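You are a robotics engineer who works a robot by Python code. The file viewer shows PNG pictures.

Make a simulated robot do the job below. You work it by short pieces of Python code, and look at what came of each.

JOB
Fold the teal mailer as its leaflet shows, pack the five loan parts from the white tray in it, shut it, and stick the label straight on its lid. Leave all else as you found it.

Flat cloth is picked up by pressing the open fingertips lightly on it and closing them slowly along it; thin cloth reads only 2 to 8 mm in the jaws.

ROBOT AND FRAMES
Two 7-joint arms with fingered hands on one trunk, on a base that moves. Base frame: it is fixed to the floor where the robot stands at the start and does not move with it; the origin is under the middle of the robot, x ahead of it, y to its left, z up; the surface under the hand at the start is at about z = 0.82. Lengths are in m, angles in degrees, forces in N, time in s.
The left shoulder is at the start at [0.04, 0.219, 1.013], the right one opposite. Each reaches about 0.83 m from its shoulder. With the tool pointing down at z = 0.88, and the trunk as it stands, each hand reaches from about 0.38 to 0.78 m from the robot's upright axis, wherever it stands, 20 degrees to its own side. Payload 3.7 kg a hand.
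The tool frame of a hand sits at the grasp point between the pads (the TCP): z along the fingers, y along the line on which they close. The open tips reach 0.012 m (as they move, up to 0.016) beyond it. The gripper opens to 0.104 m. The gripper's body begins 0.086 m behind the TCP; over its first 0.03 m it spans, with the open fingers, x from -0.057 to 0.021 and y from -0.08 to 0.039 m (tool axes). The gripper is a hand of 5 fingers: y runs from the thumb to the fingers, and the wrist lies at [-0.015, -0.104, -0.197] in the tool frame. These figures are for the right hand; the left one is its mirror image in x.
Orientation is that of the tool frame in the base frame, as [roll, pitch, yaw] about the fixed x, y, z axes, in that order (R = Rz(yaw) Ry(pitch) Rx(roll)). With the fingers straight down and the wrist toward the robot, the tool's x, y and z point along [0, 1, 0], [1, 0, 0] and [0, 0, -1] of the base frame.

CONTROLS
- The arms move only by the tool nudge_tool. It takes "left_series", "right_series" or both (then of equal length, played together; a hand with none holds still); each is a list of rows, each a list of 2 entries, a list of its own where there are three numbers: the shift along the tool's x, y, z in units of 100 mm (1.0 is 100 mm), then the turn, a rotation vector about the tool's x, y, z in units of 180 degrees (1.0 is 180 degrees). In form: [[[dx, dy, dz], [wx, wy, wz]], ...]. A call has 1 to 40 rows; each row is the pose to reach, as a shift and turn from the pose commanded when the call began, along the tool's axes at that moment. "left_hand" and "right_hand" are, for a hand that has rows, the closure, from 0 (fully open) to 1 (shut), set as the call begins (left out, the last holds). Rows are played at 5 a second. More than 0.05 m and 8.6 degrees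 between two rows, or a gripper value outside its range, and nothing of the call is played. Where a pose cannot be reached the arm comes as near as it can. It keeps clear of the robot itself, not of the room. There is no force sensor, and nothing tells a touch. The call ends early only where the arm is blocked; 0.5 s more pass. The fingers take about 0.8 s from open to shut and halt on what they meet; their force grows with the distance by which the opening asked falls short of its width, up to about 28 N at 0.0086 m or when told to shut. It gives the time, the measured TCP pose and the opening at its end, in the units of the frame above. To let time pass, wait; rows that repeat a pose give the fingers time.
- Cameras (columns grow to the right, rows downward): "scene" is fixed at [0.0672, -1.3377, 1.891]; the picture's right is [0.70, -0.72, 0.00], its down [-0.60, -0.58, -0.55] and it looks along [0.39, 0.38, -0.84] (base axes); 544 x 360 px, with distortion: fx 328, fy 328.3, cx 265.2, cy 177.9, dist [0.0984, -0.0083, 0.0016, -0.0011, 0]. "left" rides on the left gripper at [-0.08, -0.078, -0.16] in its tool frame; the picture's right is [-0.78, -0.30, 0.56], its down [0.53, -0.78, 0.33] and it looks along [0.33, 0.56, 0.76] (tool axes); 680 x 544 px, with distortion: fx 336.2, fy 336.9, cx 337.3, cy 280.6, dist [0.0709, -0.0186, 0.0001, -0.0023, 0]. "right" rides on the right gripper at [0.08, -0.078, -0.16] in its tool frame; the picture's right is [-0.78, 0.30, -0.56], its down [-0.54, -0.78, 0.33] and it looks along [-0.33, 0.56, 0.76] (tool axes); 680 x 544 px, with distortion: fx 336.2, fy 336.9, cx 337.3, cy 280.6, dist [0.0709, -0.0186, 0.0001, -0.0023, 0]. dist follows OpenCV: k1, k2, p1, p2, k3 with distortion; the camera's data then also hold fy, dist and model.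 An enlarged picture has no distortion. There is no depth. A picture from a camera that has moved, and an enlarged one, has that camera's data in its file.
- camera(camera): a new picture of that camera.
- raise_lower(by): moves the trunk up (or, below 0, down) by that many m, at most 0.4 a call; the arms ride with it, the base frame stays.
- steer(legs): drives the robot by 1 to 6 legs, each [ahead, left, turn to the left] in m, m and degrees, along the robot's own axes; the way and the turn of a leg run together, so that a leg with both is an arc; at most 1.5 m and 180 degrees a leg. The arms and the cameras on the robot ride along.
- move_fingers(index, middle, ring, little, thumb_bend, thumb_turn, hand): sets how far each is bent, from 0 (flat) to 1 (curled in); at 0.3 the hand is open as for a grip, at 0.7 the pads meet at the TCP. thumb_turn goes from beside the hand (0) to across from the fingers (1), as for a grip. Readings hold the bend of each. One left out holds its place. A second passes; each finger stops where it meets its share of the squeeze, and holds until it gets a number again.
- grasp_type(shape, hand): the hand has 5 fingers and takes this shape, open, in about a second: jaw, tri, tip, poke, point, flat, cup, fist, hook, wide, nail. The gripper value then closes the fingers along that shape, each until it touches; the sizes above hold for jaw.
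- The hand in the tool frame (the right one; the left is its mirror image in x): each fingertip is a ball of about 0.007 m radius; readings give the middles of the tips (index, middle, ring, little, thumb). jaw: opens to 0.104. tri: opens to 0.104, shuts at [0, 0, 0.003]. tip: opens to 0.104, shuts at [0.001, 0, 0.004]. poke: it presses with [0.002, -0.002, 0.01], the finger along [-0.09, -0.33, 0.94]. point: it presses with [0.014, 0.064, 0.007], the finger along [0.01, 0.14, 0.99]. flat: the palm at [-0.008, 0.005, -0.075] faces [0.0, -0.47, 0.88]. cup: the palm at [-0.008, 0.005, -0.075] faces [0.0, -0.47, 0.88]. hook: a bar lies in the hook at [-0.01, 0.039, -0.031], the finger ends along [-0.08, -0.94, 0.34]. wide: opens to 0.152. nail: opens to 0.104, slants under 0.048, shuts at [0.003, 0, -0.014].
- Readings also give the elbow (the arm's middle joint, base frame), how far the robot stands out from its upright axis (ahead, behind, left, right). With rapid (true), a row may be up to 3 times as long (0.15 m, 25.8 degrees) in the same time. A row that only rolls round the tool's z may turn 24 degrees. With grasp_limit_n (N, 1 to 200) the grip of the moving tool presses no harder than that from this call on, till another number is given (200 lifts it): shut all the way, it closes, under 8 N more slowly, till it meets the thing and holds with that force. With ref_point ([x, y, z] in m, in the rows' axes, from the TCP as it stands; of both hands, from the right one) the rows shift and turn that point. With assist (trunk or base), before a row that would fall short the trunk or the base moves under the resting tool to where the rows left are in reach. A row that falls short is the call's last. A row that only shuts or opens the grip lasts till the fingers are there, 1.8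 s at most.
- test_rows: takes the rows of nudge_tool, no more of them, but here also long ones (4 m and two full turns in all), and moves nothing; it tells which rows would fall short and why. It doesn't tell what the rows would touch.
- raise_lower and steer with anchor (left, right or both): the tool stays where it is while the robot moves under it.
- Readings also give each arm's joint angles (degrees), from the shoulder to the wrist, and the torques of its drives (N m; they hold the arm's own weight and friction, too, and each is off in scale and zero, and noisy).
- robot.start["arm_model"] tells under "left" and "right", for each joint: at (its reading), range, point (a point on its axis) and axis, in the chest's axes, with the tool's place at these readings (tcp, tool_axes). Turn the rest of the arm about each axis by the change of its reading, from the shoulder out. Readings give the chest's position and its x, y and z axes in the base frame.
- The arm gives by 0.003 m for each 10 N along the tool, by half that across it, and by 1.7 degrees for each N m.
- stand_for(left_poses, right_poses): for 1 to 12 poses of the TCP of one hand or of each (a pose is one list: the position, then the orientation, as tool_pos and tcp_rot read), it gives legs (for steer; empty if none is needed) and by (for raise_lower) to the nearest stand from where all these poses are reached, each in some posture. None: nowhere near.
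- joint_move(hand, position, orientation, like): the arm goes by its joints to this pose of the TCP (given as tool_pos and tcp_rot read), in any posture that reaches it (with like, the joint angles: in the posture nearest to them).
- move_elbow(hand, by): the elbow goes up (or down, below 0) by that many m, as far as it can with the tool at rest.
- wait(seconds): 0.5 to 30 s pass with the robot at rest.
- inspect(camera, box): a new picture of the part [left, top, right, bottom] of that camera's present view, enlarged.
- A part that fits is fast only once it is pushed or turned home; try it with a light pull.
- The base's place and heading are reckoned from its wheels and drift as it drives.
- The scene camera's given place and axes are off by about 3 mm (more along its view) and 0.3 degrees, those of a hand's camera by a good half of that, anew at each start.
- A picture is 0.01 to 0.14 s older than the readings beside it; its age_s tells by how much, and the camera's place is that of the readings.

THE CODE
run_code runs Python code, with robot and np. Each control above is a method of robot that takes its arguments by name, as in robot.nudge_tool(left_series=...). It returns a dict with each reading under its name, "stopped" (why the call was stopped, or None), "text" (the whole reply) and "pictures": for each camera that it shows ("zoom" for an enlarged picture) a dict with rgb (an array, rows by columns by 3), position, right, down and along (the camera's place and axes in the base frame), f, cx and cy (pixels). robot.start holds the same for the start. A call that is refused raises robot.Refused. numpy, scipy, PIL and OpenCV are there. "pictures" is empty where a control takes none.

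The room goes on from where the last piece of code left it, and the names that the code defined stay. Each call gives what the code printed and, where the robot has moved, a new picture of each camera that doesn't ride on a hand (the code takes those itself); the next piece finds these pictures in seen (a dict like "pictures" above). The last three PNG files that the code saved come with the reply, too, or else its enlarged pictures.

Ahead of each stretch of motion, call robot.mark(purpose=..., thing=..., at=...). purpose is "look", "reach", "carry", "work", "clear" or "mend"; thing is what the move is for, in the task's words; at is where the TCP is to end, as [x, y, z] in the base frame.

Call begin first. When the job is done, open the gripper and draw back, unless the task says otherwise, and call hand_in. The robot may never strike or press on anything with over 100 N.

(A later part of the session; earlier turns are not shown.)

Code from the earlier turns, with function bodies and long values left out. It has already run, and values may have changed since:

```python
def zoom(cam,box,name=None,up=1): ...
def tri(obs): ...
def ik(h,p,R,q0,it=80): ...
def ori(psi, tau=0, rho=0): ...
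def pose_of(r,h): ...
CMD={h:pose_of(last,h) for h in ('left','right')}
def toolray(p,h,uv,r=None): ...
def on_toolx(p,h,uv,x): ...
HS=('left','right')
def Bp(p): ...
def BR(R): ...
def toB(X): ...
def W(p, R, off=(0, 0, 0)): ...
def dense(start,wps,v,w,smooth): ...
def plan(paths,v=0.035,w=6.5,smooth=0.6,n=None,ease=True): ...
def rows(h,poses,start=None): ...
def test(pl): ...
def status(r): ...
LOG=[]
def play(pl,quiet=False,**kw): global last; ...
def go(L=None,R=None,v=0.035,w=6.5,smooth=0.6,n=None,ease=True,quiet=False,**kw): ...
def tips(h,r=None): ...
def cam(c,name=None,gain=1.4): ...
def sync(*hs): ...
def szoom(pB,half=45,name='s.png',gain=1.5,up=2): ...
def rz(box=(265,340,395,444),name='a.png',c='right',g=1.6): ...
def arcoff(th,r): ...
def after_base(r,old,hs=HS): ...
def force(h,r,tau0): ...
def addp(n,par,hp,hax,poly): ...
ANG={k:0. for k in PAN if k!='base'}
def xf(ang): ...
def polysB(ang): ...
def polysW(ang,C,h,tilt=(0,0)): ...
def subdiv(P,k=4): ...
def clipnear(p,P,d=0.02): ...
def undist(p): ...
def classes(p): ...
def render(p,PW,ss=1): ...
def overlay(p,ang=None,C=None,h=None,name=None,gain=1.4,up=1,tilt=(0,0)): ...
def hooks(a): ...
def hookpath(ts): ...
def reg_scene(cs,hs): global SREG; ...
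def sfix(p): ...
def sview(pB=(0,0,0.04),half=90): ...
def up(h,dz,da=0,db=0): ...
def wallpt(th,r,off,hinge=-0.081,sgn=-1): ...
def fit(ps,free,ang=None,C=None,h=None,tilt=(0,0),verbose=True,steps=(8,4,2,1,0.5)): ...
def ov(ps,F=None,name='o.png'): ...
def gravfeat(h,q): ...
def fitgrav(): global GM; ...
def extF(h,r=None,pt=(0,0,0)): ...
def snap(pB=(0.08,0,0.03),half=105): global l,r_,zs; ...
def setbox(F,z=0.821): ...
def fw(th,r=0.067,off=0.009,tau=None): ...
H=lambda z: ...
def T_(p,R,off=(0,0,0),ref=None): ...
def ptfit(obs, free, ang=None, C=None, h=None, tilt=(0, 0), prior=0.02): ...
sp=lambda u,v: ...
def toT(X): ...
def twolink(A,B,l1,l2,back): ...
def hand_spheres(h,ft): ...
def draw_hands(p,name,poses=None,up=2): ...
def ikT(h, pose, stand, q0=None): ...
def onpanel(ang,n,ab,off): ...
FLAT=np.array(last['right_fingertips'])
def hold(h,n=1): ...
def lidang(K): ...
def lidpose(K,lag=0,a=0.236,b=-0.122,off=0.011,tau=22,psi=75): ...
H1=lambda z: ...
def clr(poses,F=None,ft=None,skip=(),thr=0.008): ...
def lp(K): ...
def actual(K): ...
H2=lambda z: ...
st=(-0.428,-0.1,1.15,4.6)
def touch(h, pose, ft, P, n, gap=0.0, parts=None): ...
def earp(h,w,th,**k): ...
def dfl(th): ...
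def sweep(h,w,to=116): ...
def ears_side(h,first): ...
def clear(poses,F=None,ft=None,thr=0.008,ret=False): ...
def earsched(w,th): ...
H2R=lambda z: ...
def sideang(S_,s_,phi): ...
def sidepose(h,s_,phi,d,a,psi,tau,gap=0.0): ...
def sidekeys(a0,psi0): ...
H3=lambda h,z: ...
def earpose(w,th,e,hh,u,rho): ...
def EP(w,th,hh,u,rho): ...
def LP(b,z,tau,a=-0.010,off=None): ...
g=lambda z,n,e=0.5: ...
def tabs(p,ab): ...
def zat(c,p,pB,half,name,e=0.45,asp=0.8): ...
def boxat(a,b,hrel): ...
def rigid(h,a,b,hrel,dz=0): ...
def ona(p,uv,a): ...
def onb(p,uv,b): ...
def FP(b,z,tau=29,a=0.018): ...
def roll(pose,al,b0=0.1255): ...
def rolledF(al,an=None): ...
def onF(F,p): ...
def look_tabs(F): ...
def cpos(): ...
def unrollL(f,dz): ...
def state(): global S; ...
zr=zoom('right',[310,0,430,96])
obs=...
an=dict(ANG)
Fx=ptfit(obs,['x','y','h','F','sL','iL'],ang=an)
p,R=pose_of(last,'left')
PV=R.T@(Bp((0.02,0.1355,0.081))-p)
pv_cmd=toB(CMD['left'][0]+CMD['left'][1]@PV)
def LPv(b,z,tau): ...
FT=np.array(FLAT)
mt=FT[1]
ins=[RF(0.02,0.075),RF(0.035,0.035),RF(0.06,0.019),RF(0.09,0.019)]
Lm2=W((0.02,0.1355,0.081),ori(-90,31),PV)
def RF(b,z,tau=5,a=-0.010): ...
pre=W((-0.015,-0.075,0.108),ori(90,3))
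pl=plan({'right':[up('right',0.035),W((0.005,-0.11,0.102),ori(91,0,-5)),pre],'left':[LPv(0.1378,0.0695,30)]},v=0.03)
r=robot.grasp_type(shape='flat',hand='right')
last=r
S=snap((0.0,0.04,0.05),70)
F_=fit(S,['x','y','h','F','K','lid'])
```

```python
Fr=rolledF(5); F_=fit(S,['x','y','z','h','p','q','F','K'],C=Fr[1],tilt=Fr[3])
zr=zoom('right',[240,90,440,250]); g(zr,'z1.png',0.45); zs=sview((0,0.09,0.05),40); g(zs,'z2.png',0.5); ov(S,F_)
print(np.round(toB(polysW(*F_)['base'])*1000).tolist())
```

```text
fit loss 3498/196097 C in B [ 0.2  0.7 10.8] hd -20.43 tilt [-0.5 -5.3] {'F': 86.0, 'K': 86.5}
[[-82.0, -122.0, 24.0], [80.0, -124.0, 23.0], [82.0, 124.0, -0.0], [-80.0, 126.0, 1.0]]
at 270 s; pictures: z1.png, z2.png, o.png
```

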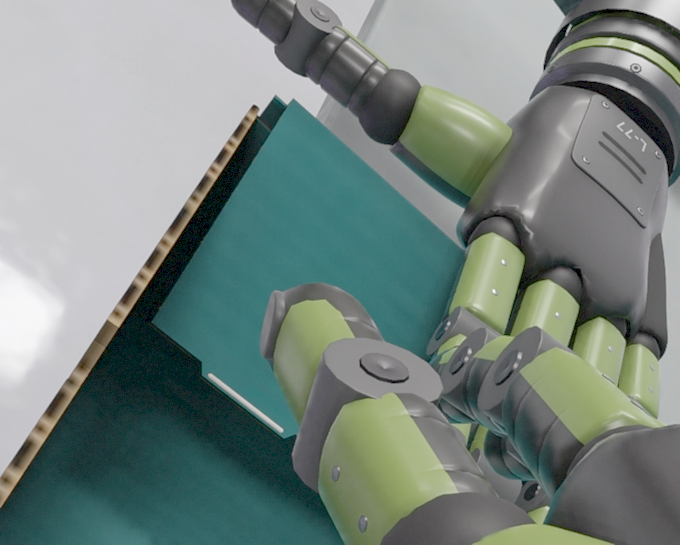

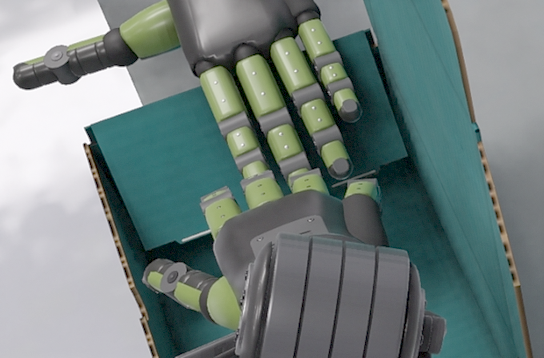

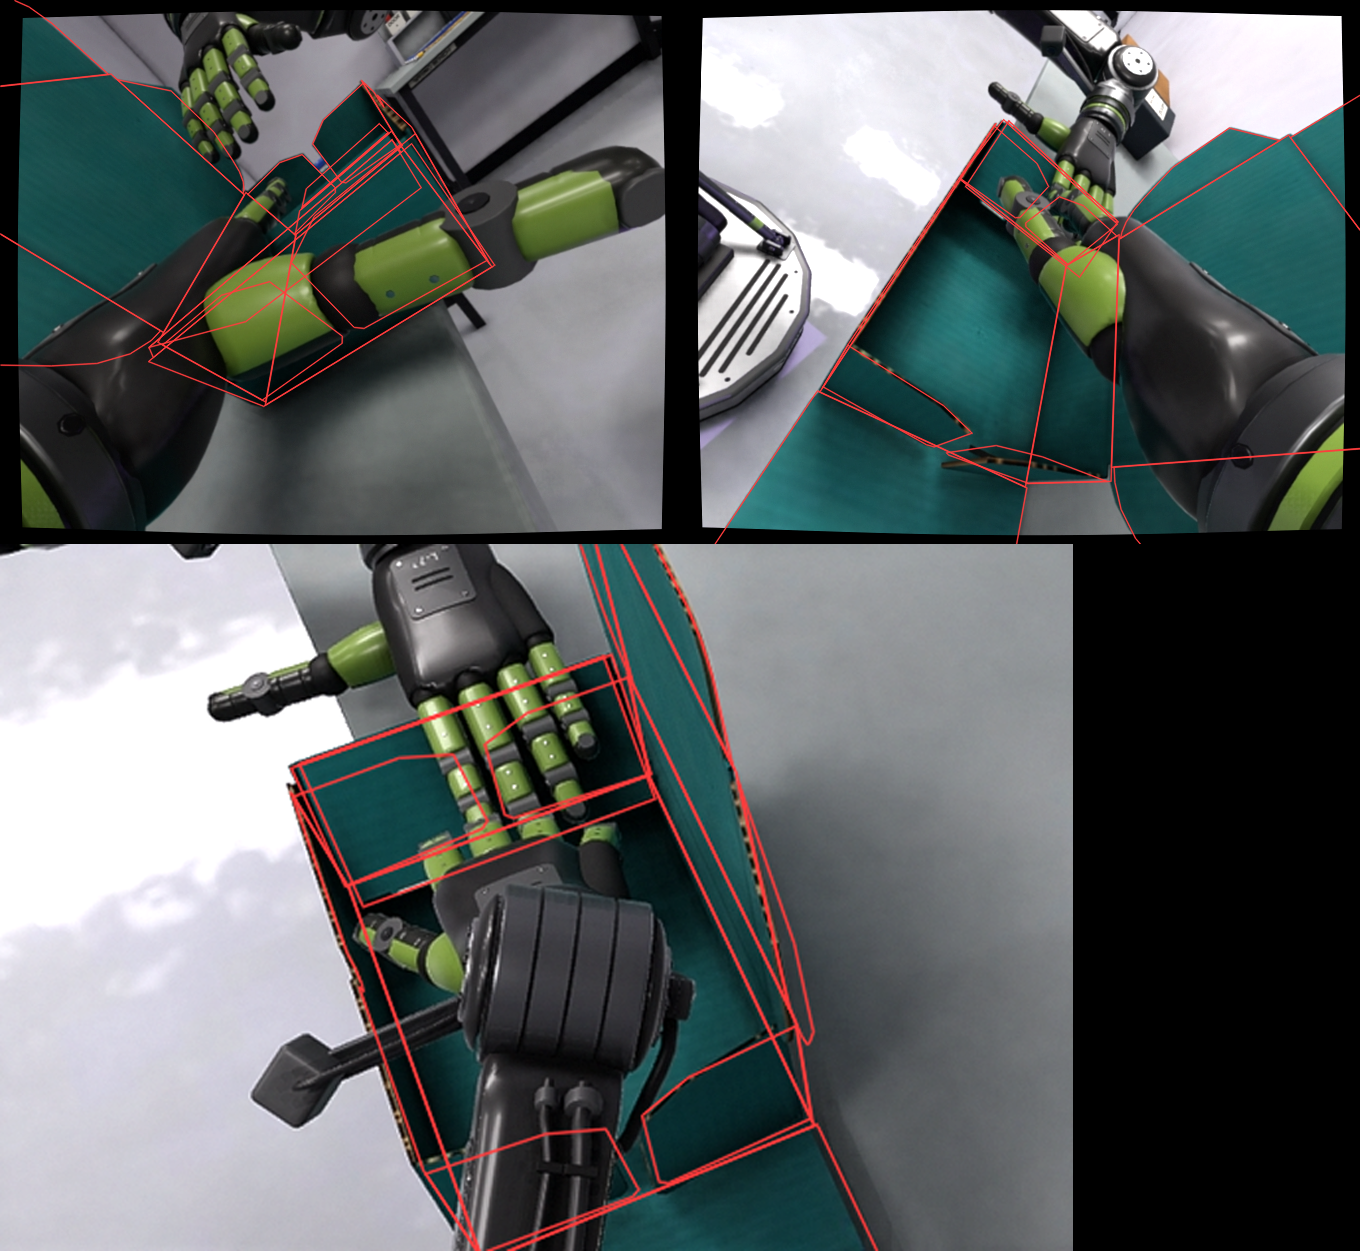

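```python
X,e=tri([(zr,(152,322)),(zs,(145,250))]); print(np.round(toB(X)*1000,1),e)
ins=[RF(0.024,0.085,0),RF(0.03,0.055,-1),RF(0.048,0.022,-2),RF(0.058,0.0095,-2),RF(0.088,0.0095,0)]
pl=plan({'right':ins},v=0.025,smooth=0.5); print(len(pl['right']),test(pl)[:60])
for p_ in pl['right']:
    t=toB(p_[0]+p_[1]@mt); print(np.round(t*1000),clr({'right':p_,'left':pose_of(last,'left')},F=F_ if t[2]>0.017 else None,ft={'right':FT},thr=0.008,skip=('l.',)))
```

```text
[-75.2  82.9  37.8] [0.001748246839665718, 0.0017482468396656302]
8 every row is in reach
right fingertips at the last pose, as 
[ -5.  28. 119.] 
[-8. 26. 95.] L.index/R.middle:17
[-10.  27.  71.] L.middle/R.ring:13
[-10.  34.  49.] L.middle/R.ring:16
[-10.  45.  29.] 
[-10.  59.  14.] r.middle/base:5 r.middle/table:7
[-10.  78.  10.] r.index/base:7 r.middle/base:1 r.ring/base:5 r.middle/table:3 r.ring/table:7
[-10.  88.   9.] r.index/base:7 r.middle/base:0 r.ring/base:5 r.index/iL:5 r.middle/iL:5 r.ring/iL:7 r.middle/table:2 r.ring/table:7 L.middle/R.ring:17
at 270 s; pictures: scene
```

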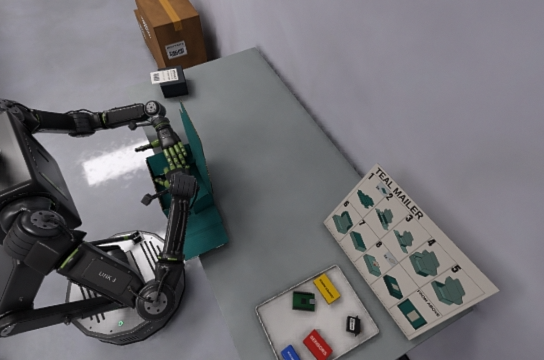

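```python
ins[-1]=RF(0.092,0.0105,2)
r=play(plan({'right':ins},v=0.025,smooth=0.5)); print(np.round(tips('right')*1000).tolist(),extF('left',pt=PV),extF('right'))
S=snap((0.0,0.07,0.05),55); Fr=rolledF(3); F_=fit(S,['x','y','z','h','q'],C=Fr[1],tilt=Fr[3]); ov(S,F_); g(S[1],'z1.png',0.55)
```

```text
t=272.9 
  l B [  7.9 124.8   7.5] err [-0.6  0.2 10.9] 1.5deg gap 0.1645 q [ 30  27 -31  87 101 -76 -74] elb z 0.9079
  r B [-20.2 -14.5 -11.9] err [ 1.5 -1.7  0.3] 0.4deg gap 0.0002 q [ 34  41 -48 113  73 -69 -33] elb z 0.9495
[[-32.0, 81.0, 17.0], [-10.0, 91.0, 12.0], [13.0, 82.0, 16.0], [34.0, 60.0, 29.0], [-61.0, 39.0, 36.0]] [ -1.1  -0.1 -22.7] [-0.5  0.1  0.2]
fit loss 3187/181851 C in B [-0.3  4.3 10. ] hd -20.60 tilt [ 0.  -5.6] {}
at 273 s; pictures: scene, o.png, z1.png
```

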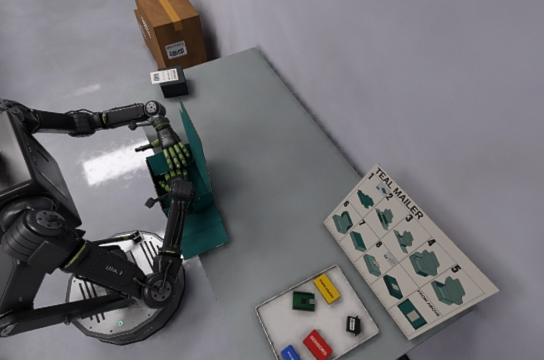

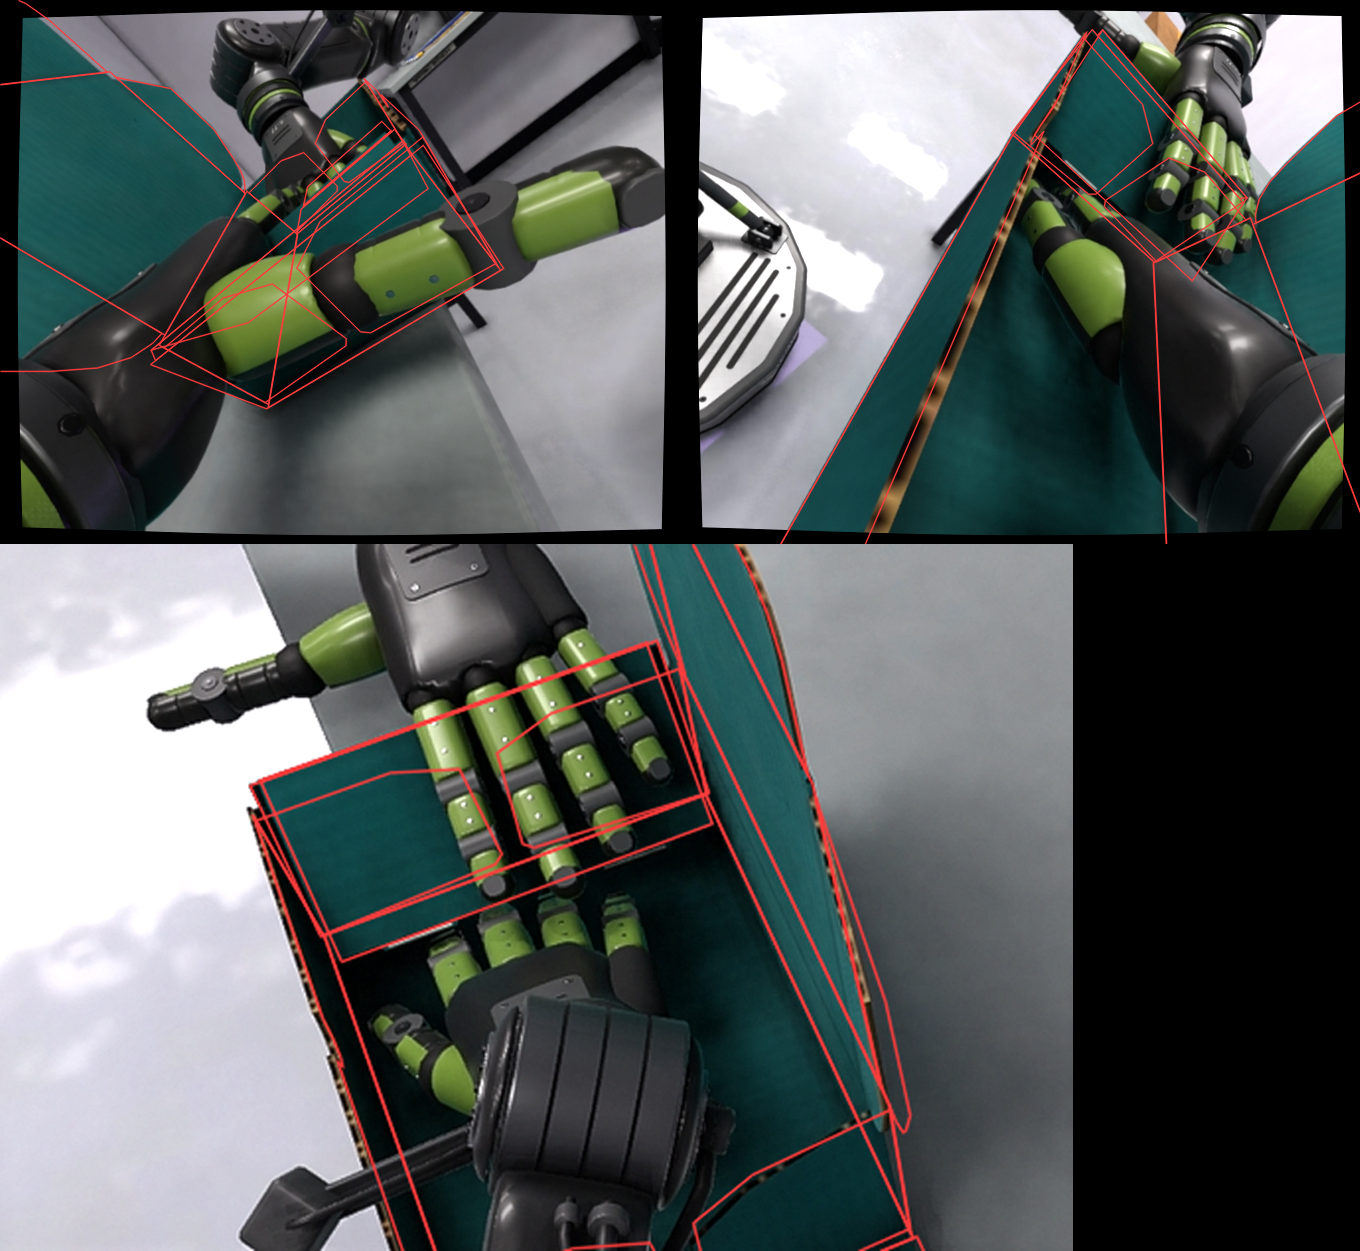

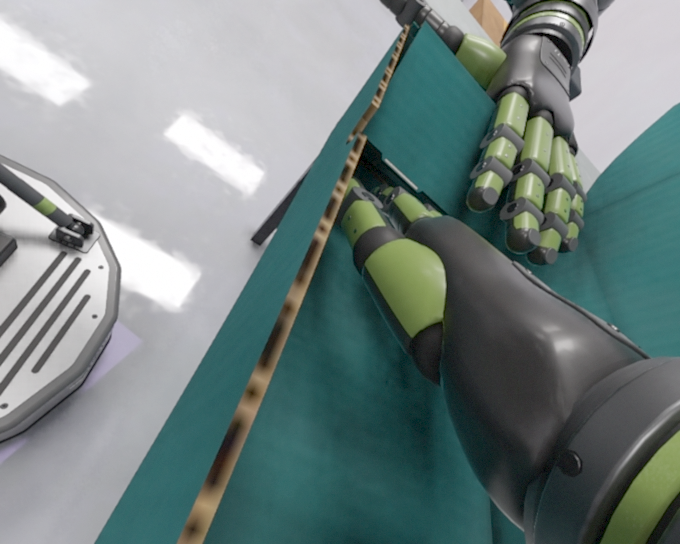

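```python
Rw=[RF(0.090,0.022,4),RF(0.082,0.040,10),RF(0.072,0.058,17)]
Lw=[LPv(0.136,0.070,33),LPv(0.132,0.0715,41)]
pl=plan({'right':Rw,'left':Lw},v=0.015,w=4); print(len(pl['left']),test(pl)[:60])
r=play(pl); print(np.round(tips('right')*1000).tolist(),np.round(tips('left')*1000).tolist(),extF('left',pt=PV),extF('right'))
S=snap((0.0,0.08,0.06),45); g(S[0],'z1.png',0.6); g(S[1],'z2.png',0.55); g(S[2],'z3.png',0.55)
```

```text
5 every row is in reach
left fingertips at the last pose, as n
t=274.4 
  l B [  9.  108.6  12.9] err [ 0.6  3.5 10.5] 1.5deg gap 0.1693 q [ 27  23 -28  83 108 -77 -81] elb z 0.8929
  r B [-20.3 -23.5   9.9] err [ 1.4 -0.2  0.9] 0.5deg gap 0.0002 q [ 25  47 -38 112  90 -59 -48] elb z 0.9505
[[-33.0, 61.0, 62.0], [-11.0, 72.0, 59.0], [12.0, 62.0, 61.0], [34.0, 38.0, 68.0], [-61.0, 16.0, 70.0]] [[-2.0, 52.0, 99.0], [17.0, 43.0, 97.0], [40.0, 52.0, 97.0], [63.0, 77.0, 93.0], [-100.0, 201.0, 49.0]] [ -3.2  -3.8 -22.2] [0.3 1.2 0.7]
at 275 s; pictures: scene, z1.png, z2.png, z3.png
```

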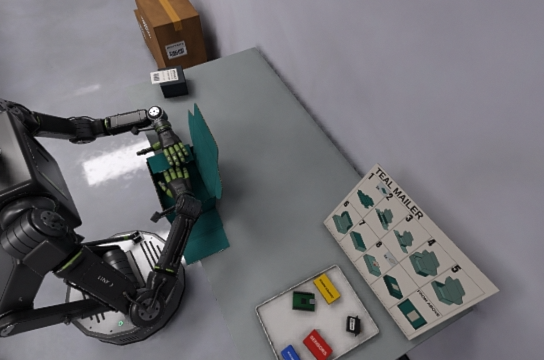

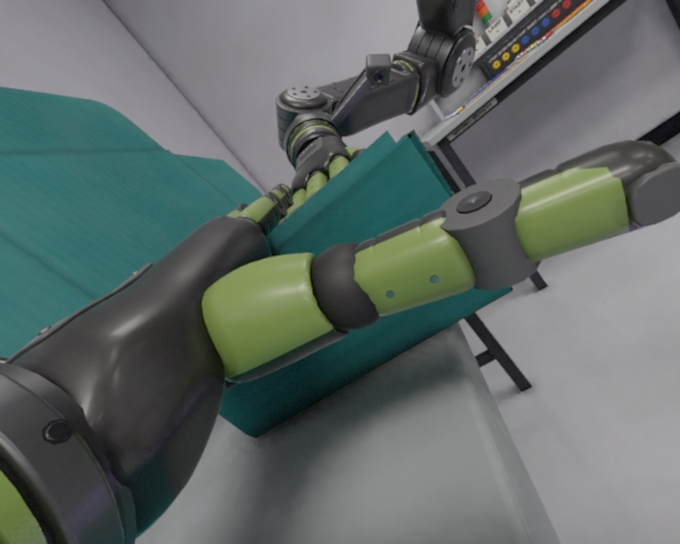

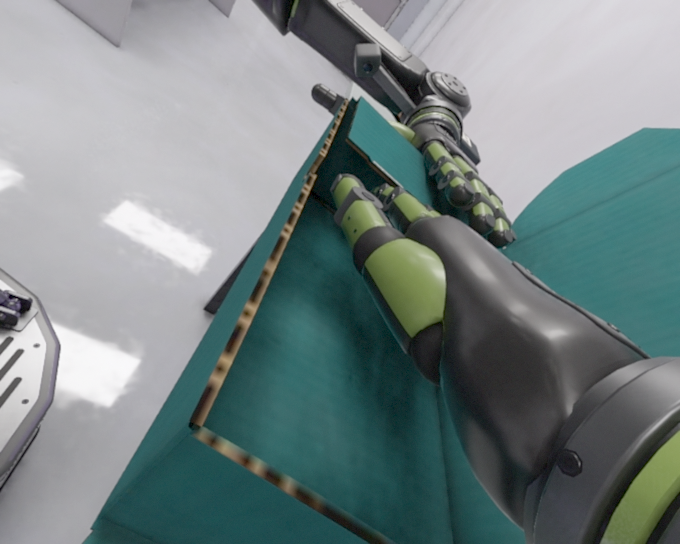

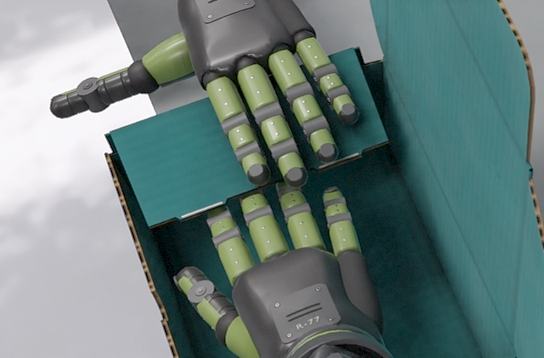

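```python
S2=snap((0.03,0.03,0.07),80)
an=dict(ANG); an.update(sL=84,rL=55,iL=50,K=79,lid=-2)
F_=fit(S2,['x','y','h','F','K','lid','sL','iL'],ang=an); ov(S2,F_)
print(clr({h:pose_of(last,h) for h in HS},F=F_,thr=0.008))
z=sview((0.075,0.125,0.076),9); g(z,'z1.png',0.5); z=sview((-0.075,0.125,0.076),9); g(z,'z2.png',0.5)
```

```text
fit loss 6548/163839 C in B [-0.6  2.6  0. ] hd -20.74 tilt [0 0] {'F': 87.8, 'K': 80.4, 'lid': -1.3, 'sL': 79.1, 'iL': 41.5}
l.middle/eKL:6 l.ring/eKL:-2 l.little/eKL:3 l.palm/sL:-7 l.index/sL:-1 l.middle/sL:1 l.ring/sL:-1 l.little/sL:-4 l.palm/rL:-7 l.index/rL:-6 l.middle/rL:-5 l.ring/rL:-7 l.little/rL:-5 l.palm/iL:-4 l.index/iL:-10 l.middle/iL:-6 l.ring/iL:-7 l.little/iL:-5 L.middle/R.ring:14
at 275 s; pictures: o.png, z1.png, z2.png
```

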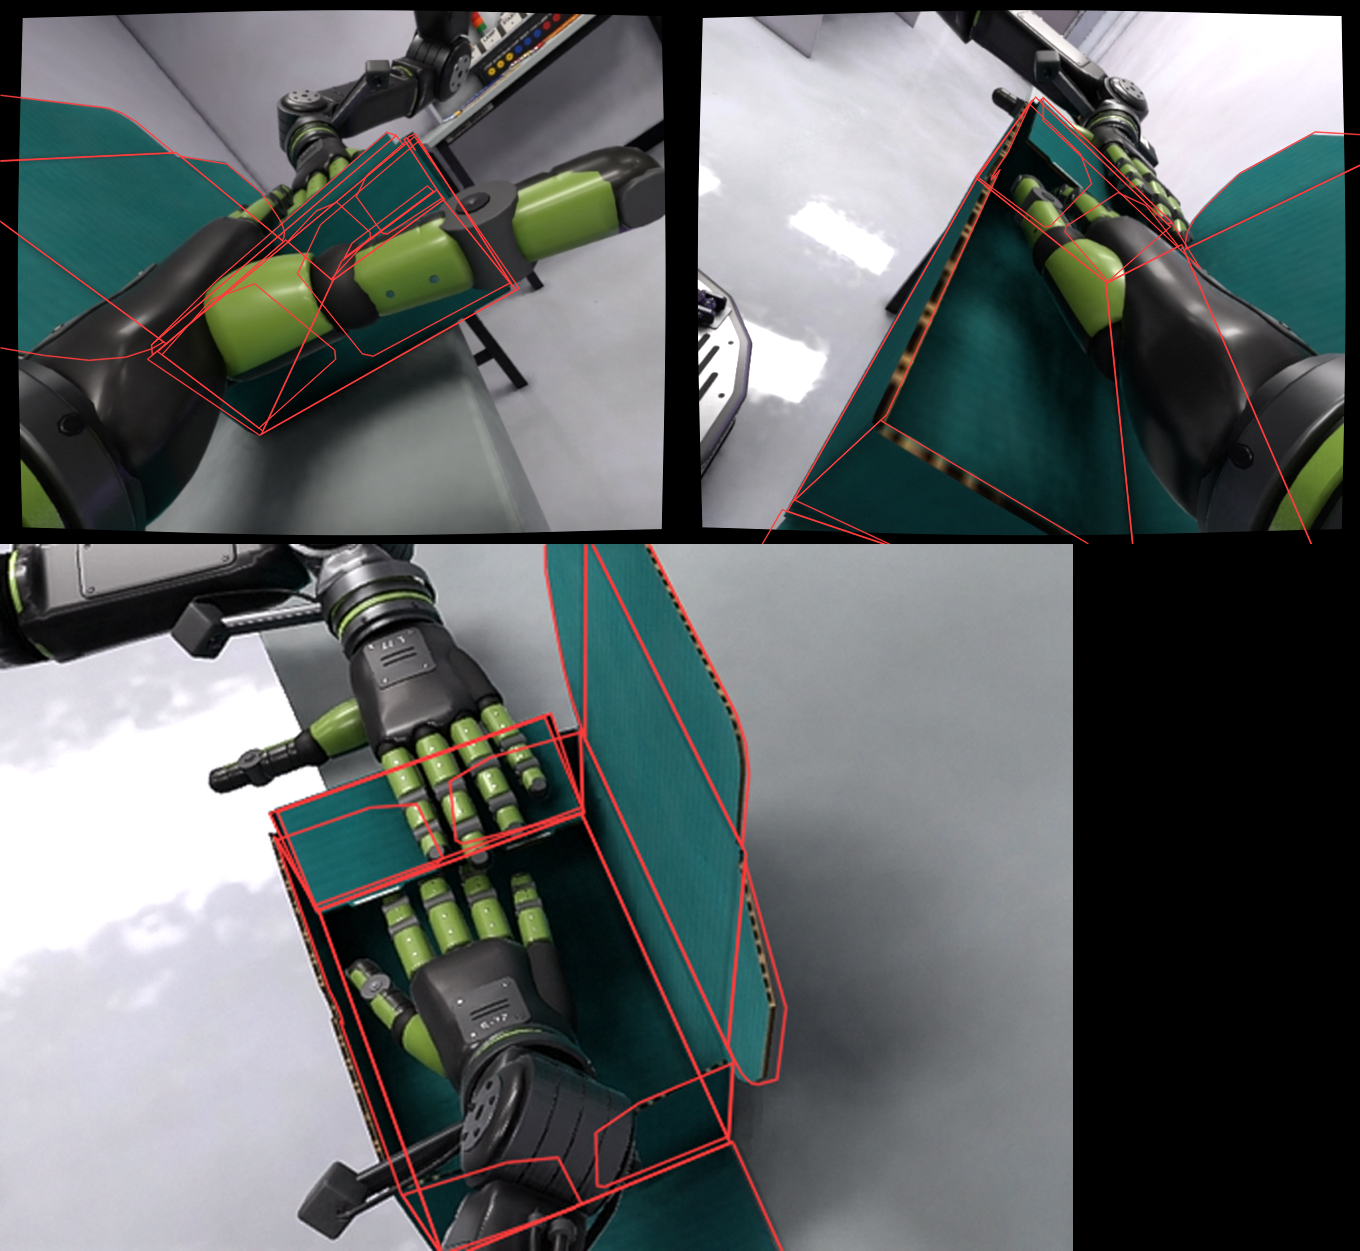

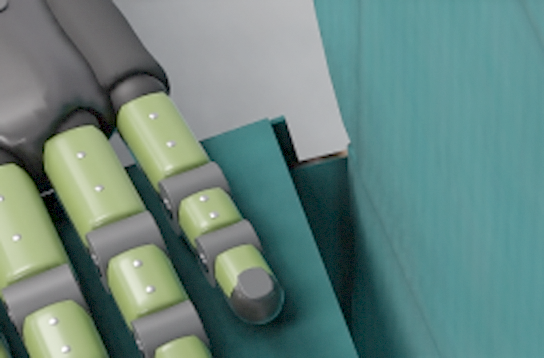

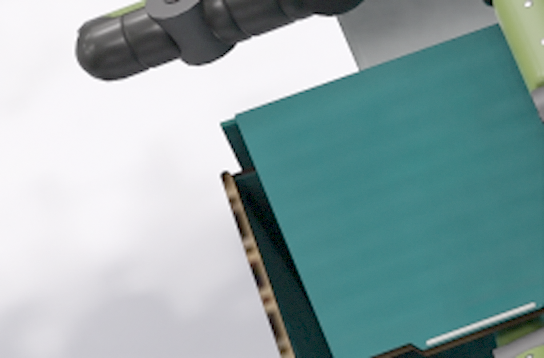

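```python
Rw=[RF(0.064,0.072,22),RF(0.058,0.086,26)]
Lw=[LPv(0.126,0.072,44),LPv(0.1205,0.0725,47)]
pl=plan({'right':Rw,'left':Lw},v=0.01,w=3); print(len(pl['left']),test(pl)[:60])
print(clr({'left':(pl['left'][-1][0]+[0,0,0.01],pl['left'][-1][1]),'right':pl['right'][-1]},F=F_,thr=0.012,skip=('sL','rL','iL','eKL','eFL')))
r=play(pl); print(np.round(tips('right')*1000).tolist(),np.round(tips('left')*1000).tolist(),extF('left',pt=PV),extF('right'))
S2=snap((0.0,0.07,0.07),60); an=dict(F_[0]); an.update(sL=88,rL=52,iL=35)
F_=fit(S2,['x','y','h','F','K','lid','sL','iL'],ang=an); ov(S2,F_)
z=sview((-0.075,0.12,0.076),9); g(z,'z2.png',0.5); g(S2[1],'z1.png',0.55)
```

```text
4 every row is in reach
left fingertips at the last pose, as n
L.middle/R.ring:3
t=275.8 
  l B [ 9.2 89.1 15.8] err [0.8 2.6 9.2] 1.3deg gap 0.1724 q [ 25  20 -26  80 111 -77 -84] elb z 0.8846
  r B [-21.4 -29.5  23.1] err [ 0.3 -1.   0.4] 0.4deg gap 0.0957 q [ 19  48 -32 111 101 -56 -59] elb z 0.948
[[-35.0, 45.0, 87.0], [-12.0, 57.0, 84.0], [10.0, 47.0, 86.0], [33.0, 22.0, 90.0], [-62.0, -0.0, 89.0]] [[3.0, 43.0, 106.0], [20.0, 33.0, 107.0], [43.0, 41.0, 108.0], [56.0, 65.0, 100.0], [-100.0, 185.0, 42.0]] [ -1.2  -3.6 -20.1] [-0.8  0.2  2.2]
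fit loss 11076/171250 C in B [-0.6  4.2  0. ] hd -20.59 tilt [0 0] {'F': 99.7, 'K': 77.6, 'lid': 2.0, 'sL': 88.7, 'iL': 28.3}
at 276 s; pictures: scene, o.png, z2.png, z1.png
```

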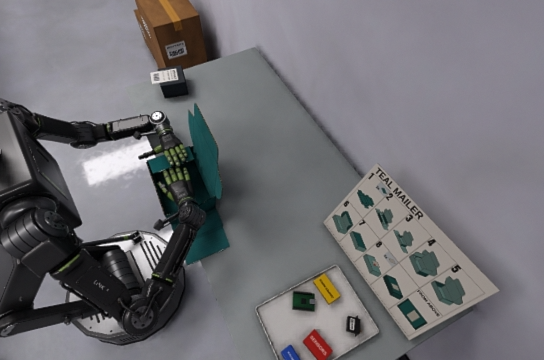

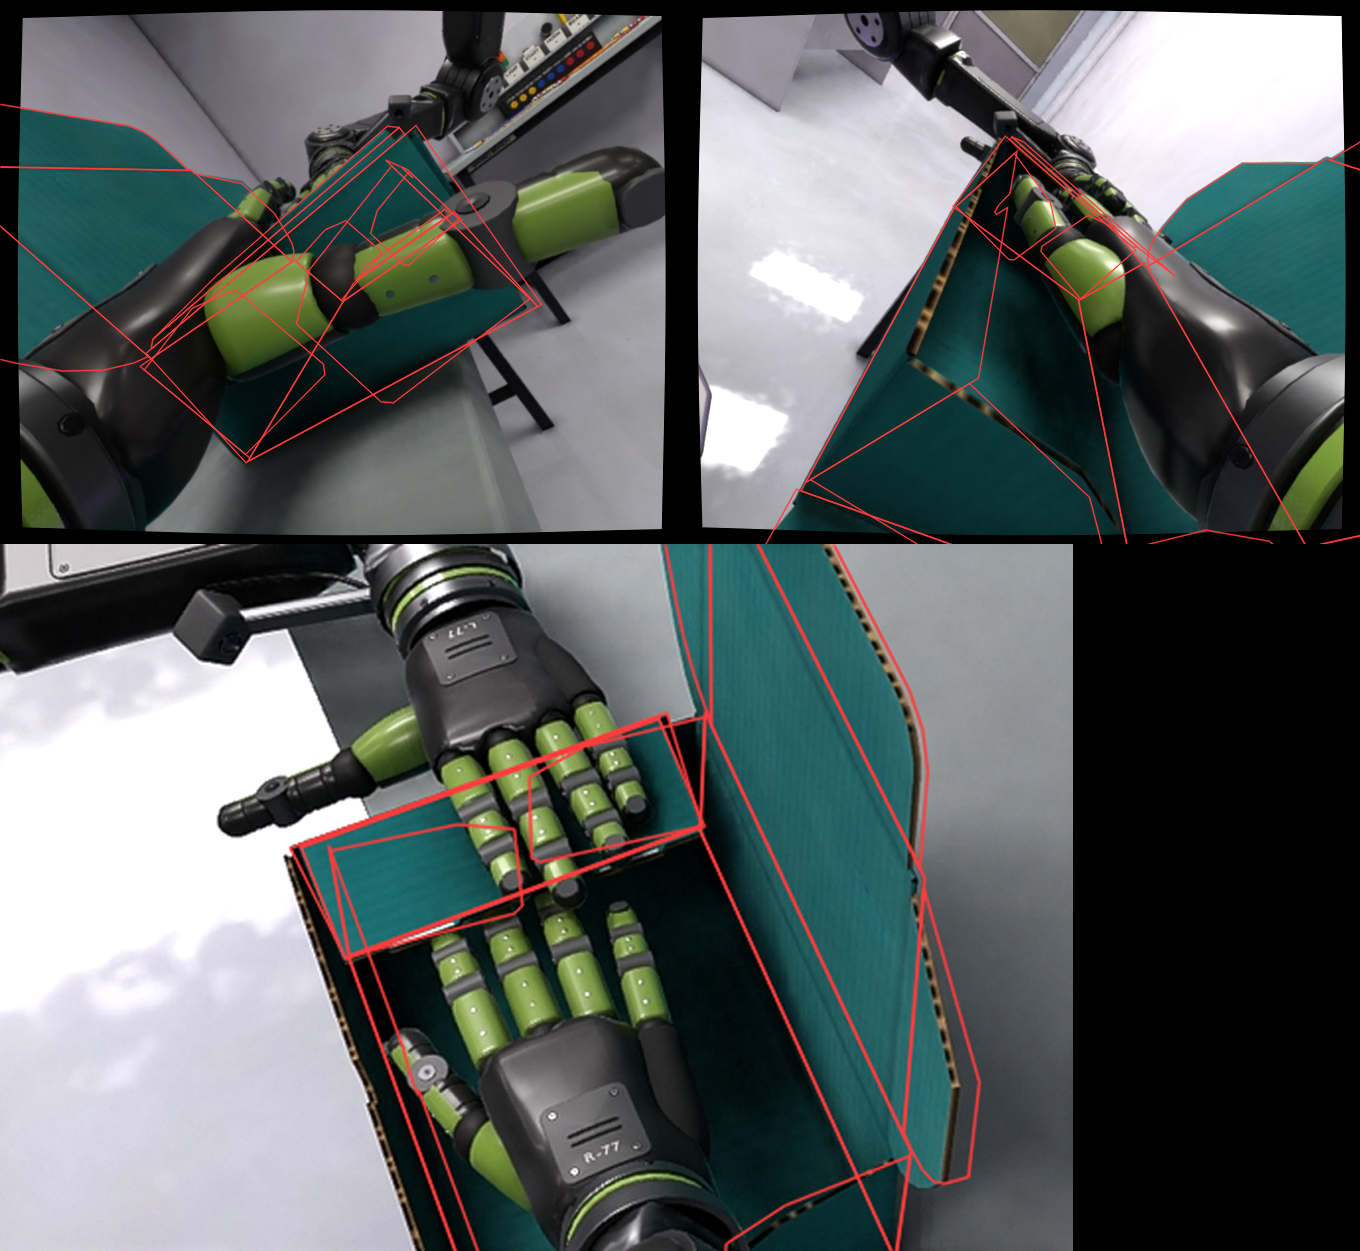

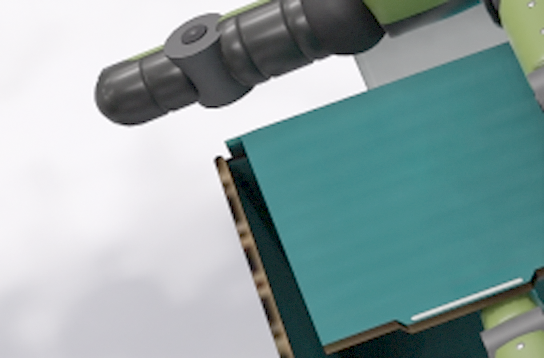

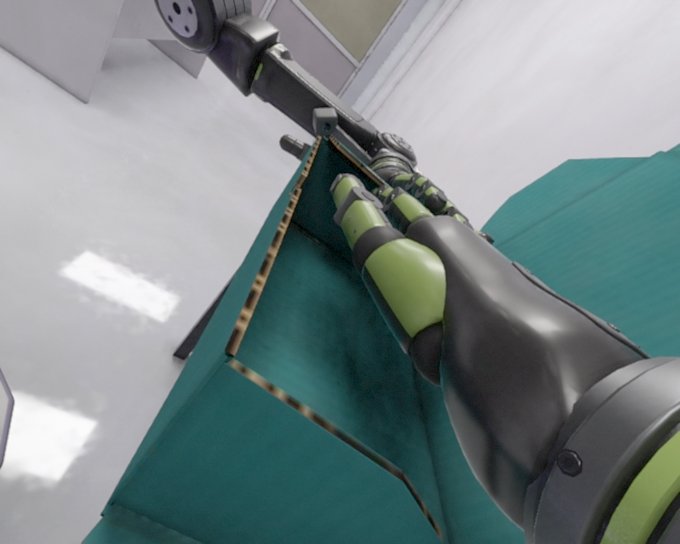

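```python
ANG.update(F=87,K=80,lid=-1,sL=89,rL=50,iL=66,eKR=82); setbox(({},Bp((-0.0006,0.003,0)),-20.6))
# left pivot command in the new frame
pv_cmd=toB(CMD['left'][0]+CMD['left'][1]@PV); print(pv_cmd.round(4))
b0,z0=pv_cmd[1],pv_cmd[2]
Rw=[RF(0.052,0.068,20),RF(0.02,0.072,20),RF(-0.04,0.10,25,0.005),RF(-0.10,0.105,30,0.024),RF(-0.108,0.092,31,0.026)]
Lw=[LPv(b0,z0+0.001,40),LPv(b0,z0+0.002,22)]
pl=plan({'right':Rw,'left':Lw},v=0.028,w=5); print(len(pl['left']),test(pl)[:60])
for pr,pL_ in zip(pl['right'],pl['left']): print(np.round(toB(pr[0]+pr[1]@mt)*1000),clr({'right':pr,'left':(pL_[0]+[0,0,0.009],pL_[1])},thr=0.008,skip=('l.',)))
```

```text
[0.0192 0.1178 0.0725]
9 every row is in reach
left fingertips at the last pose, as n
[-10.  53.  79.] L.middle/R.ring:9
[-10.  43.  72.] L.middle/R.ring:12
[-9. 22. 74.] r.thenar/eFR:1 L.middle/R.ring:12
[-4. -2. 83.] r.thenar/eFR:3
[  2. -27.  93.] 
[  9. -53. 100.] 
[ 17. -78. 102.] 
[  24. -100.   97.] 
[  26. -108.   92.] r.middle/eKR:6 r.ring/eKR:2
at 276 s; pictures: scene
```

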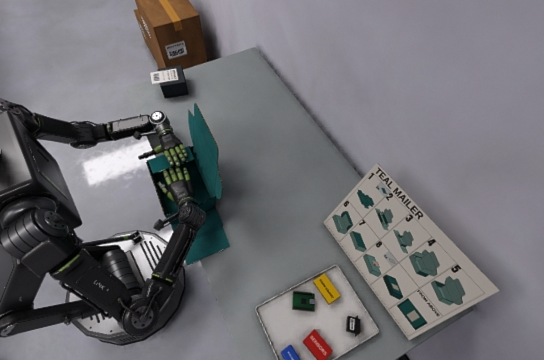

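```python
Rw=[RF(0.048,0.072,19),RF(0.012,0.080,15),RF(-0.045,0.102,22,0.005),RF(-0.098,0.105,30,0.024),RF(-0.108,0.094,31,0.026)]
pl=plan({'right':Rw,'left':Lw},v=0.028,w=5)
robot.mark(purpose='mend',thing='back wall of the teal mailer, by its right ear',at=list(map(float,Rw[-1][0])))
r=play(pl); print(np.round(tips('right')*1000).tolist(),extF('left',pt=PV),extF('right'))
S2=snap((0.0,0.0,0.07),80); an=dict(ANG); an.update(sL=89,rL=55,iL=66)
F_=fit(S2,['x','y','h','K','lid','sL','iL'],ang=an); ov(S2,F_)
z=sview((-0.075,0.12,0.076),9); g(z,'z2.png',0.5)
```

```text
t=279.1 
  l B [  8.7 112.9   7.3] err [ 1.3 -2.   6.8] 1.3deg gap 0.1689 q [ 33  27 -35  90  94 -76 -66] elb z 0.9165
  r B [  17.3 -189.2   23.7] err [ 3.  -0.5  0.3] 0.4deg gap 0.0001 q [ 11  59 -17  91 127 -72 -86] elb z 0.9871
[[4.0, -118.0, 97.0], [26.0, -109.0, 90.0], [49.0, -120.0, 87.0], [72.0, -144.0, 95.0], [-24.0, -166.0, 92.0]] [ -2.9  -1.2 -18. ] [ 0.1  0.5 -0.5]
fit loss 7499/227452 C in B [-0.1 -2.8  0. ] hd -20.41 tilt [0 0] {'K': 80.4, 'lid': -1.1, 'sL': 85.7, 'iL': 126.8}
at 279 s; pictures: scene, o.png, z2.png
```

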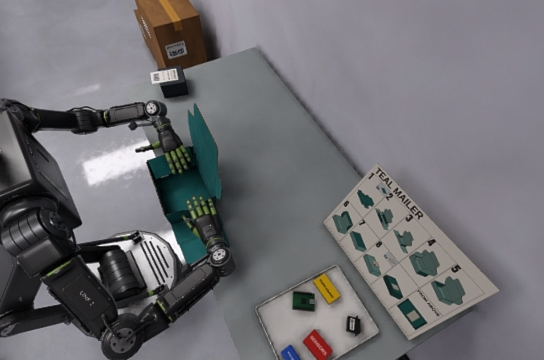

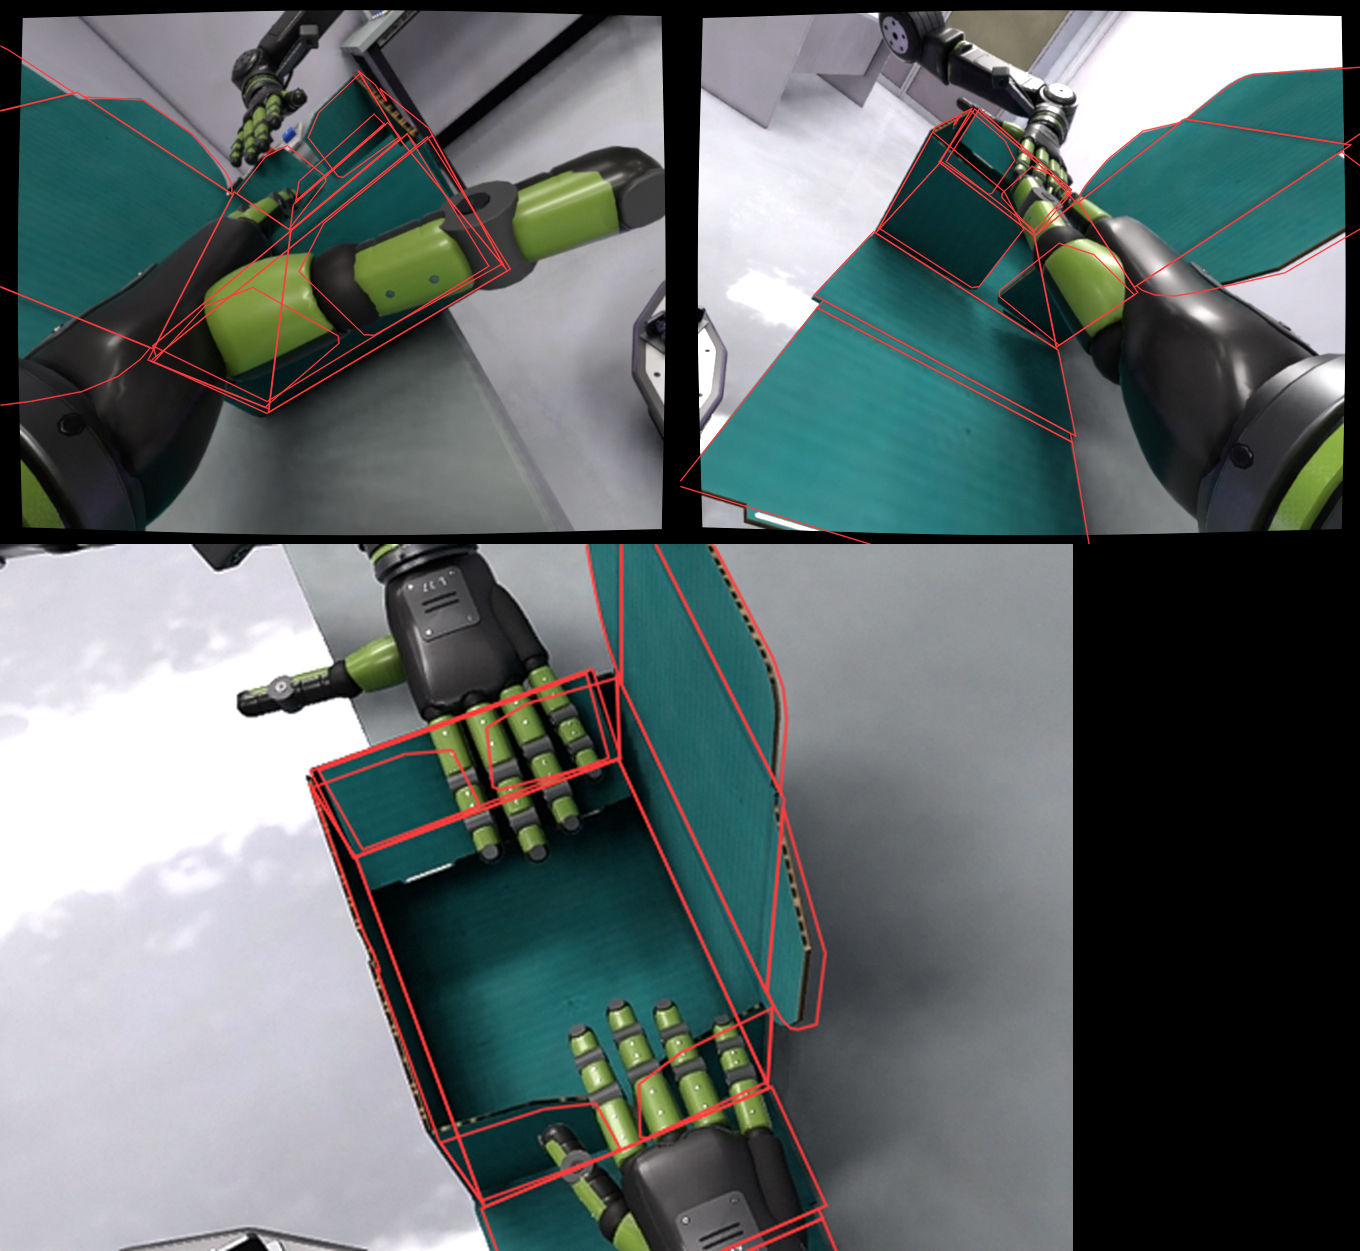

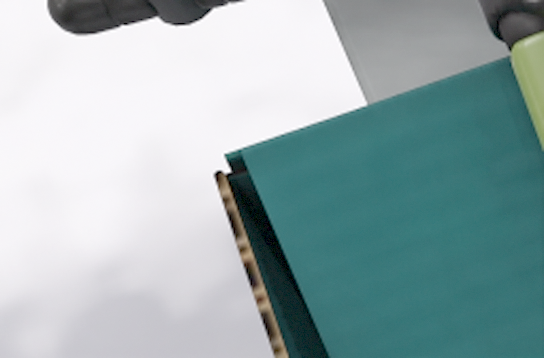

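```python
r=go(R=[RF(-0.100,0.092,31,0.025),RF(-0.100,0.086,31,0.018),RF(-0.100,0.079,31,0.011)],v=0.008,w=4); print(np.round(tips('right')*1000).tolist(),extF('left',pt=PV),extF('right'))
S2=snap((0.0,0.0,0.07),80); an=dict(ANG); an.update(sL=89,rL=55,iL=66,K=88)
F_=fit(S2,['x','y','h','K','lid'],ang=an); ov(S2,F_)
z=sview((-0.075,0.12,0.076),9); g(z,'z2.png',0.5)
```

```text
t=280.6 
  l B [  9.5 114.4   8.2] err [ 2.1 -0.5  7.7] 1.1deg gap 0.1708 q [ 33  27 -35  90  94 -76 -66] elb z 0.9165
  r B [   1.6 -181.2    8.8] err [ 2.3 -0.6  0.4] 0.6deg gap 0.0001 q [  7  59 -17  94 128 -69 -89] elb z 0.9845
[[-12.0, -111.0, 82.0], [10.0, -101.0, 76.0], [33.0, -111.0, 80.0], [56.0, -136.0, 81.0], [-40.0, -158.0, 77.0]] [ -3.5  -0.3 -15.2] [ 0.4  1.  -2.9]
fit loss 6940/223004 C in B [ 2.1 -1.7  0. ] hd -20.72 tilt [0 0] {'K': 84.3, 'lid': 1.3}
at 281 s; pictures: scene, o.png, z2.png
```

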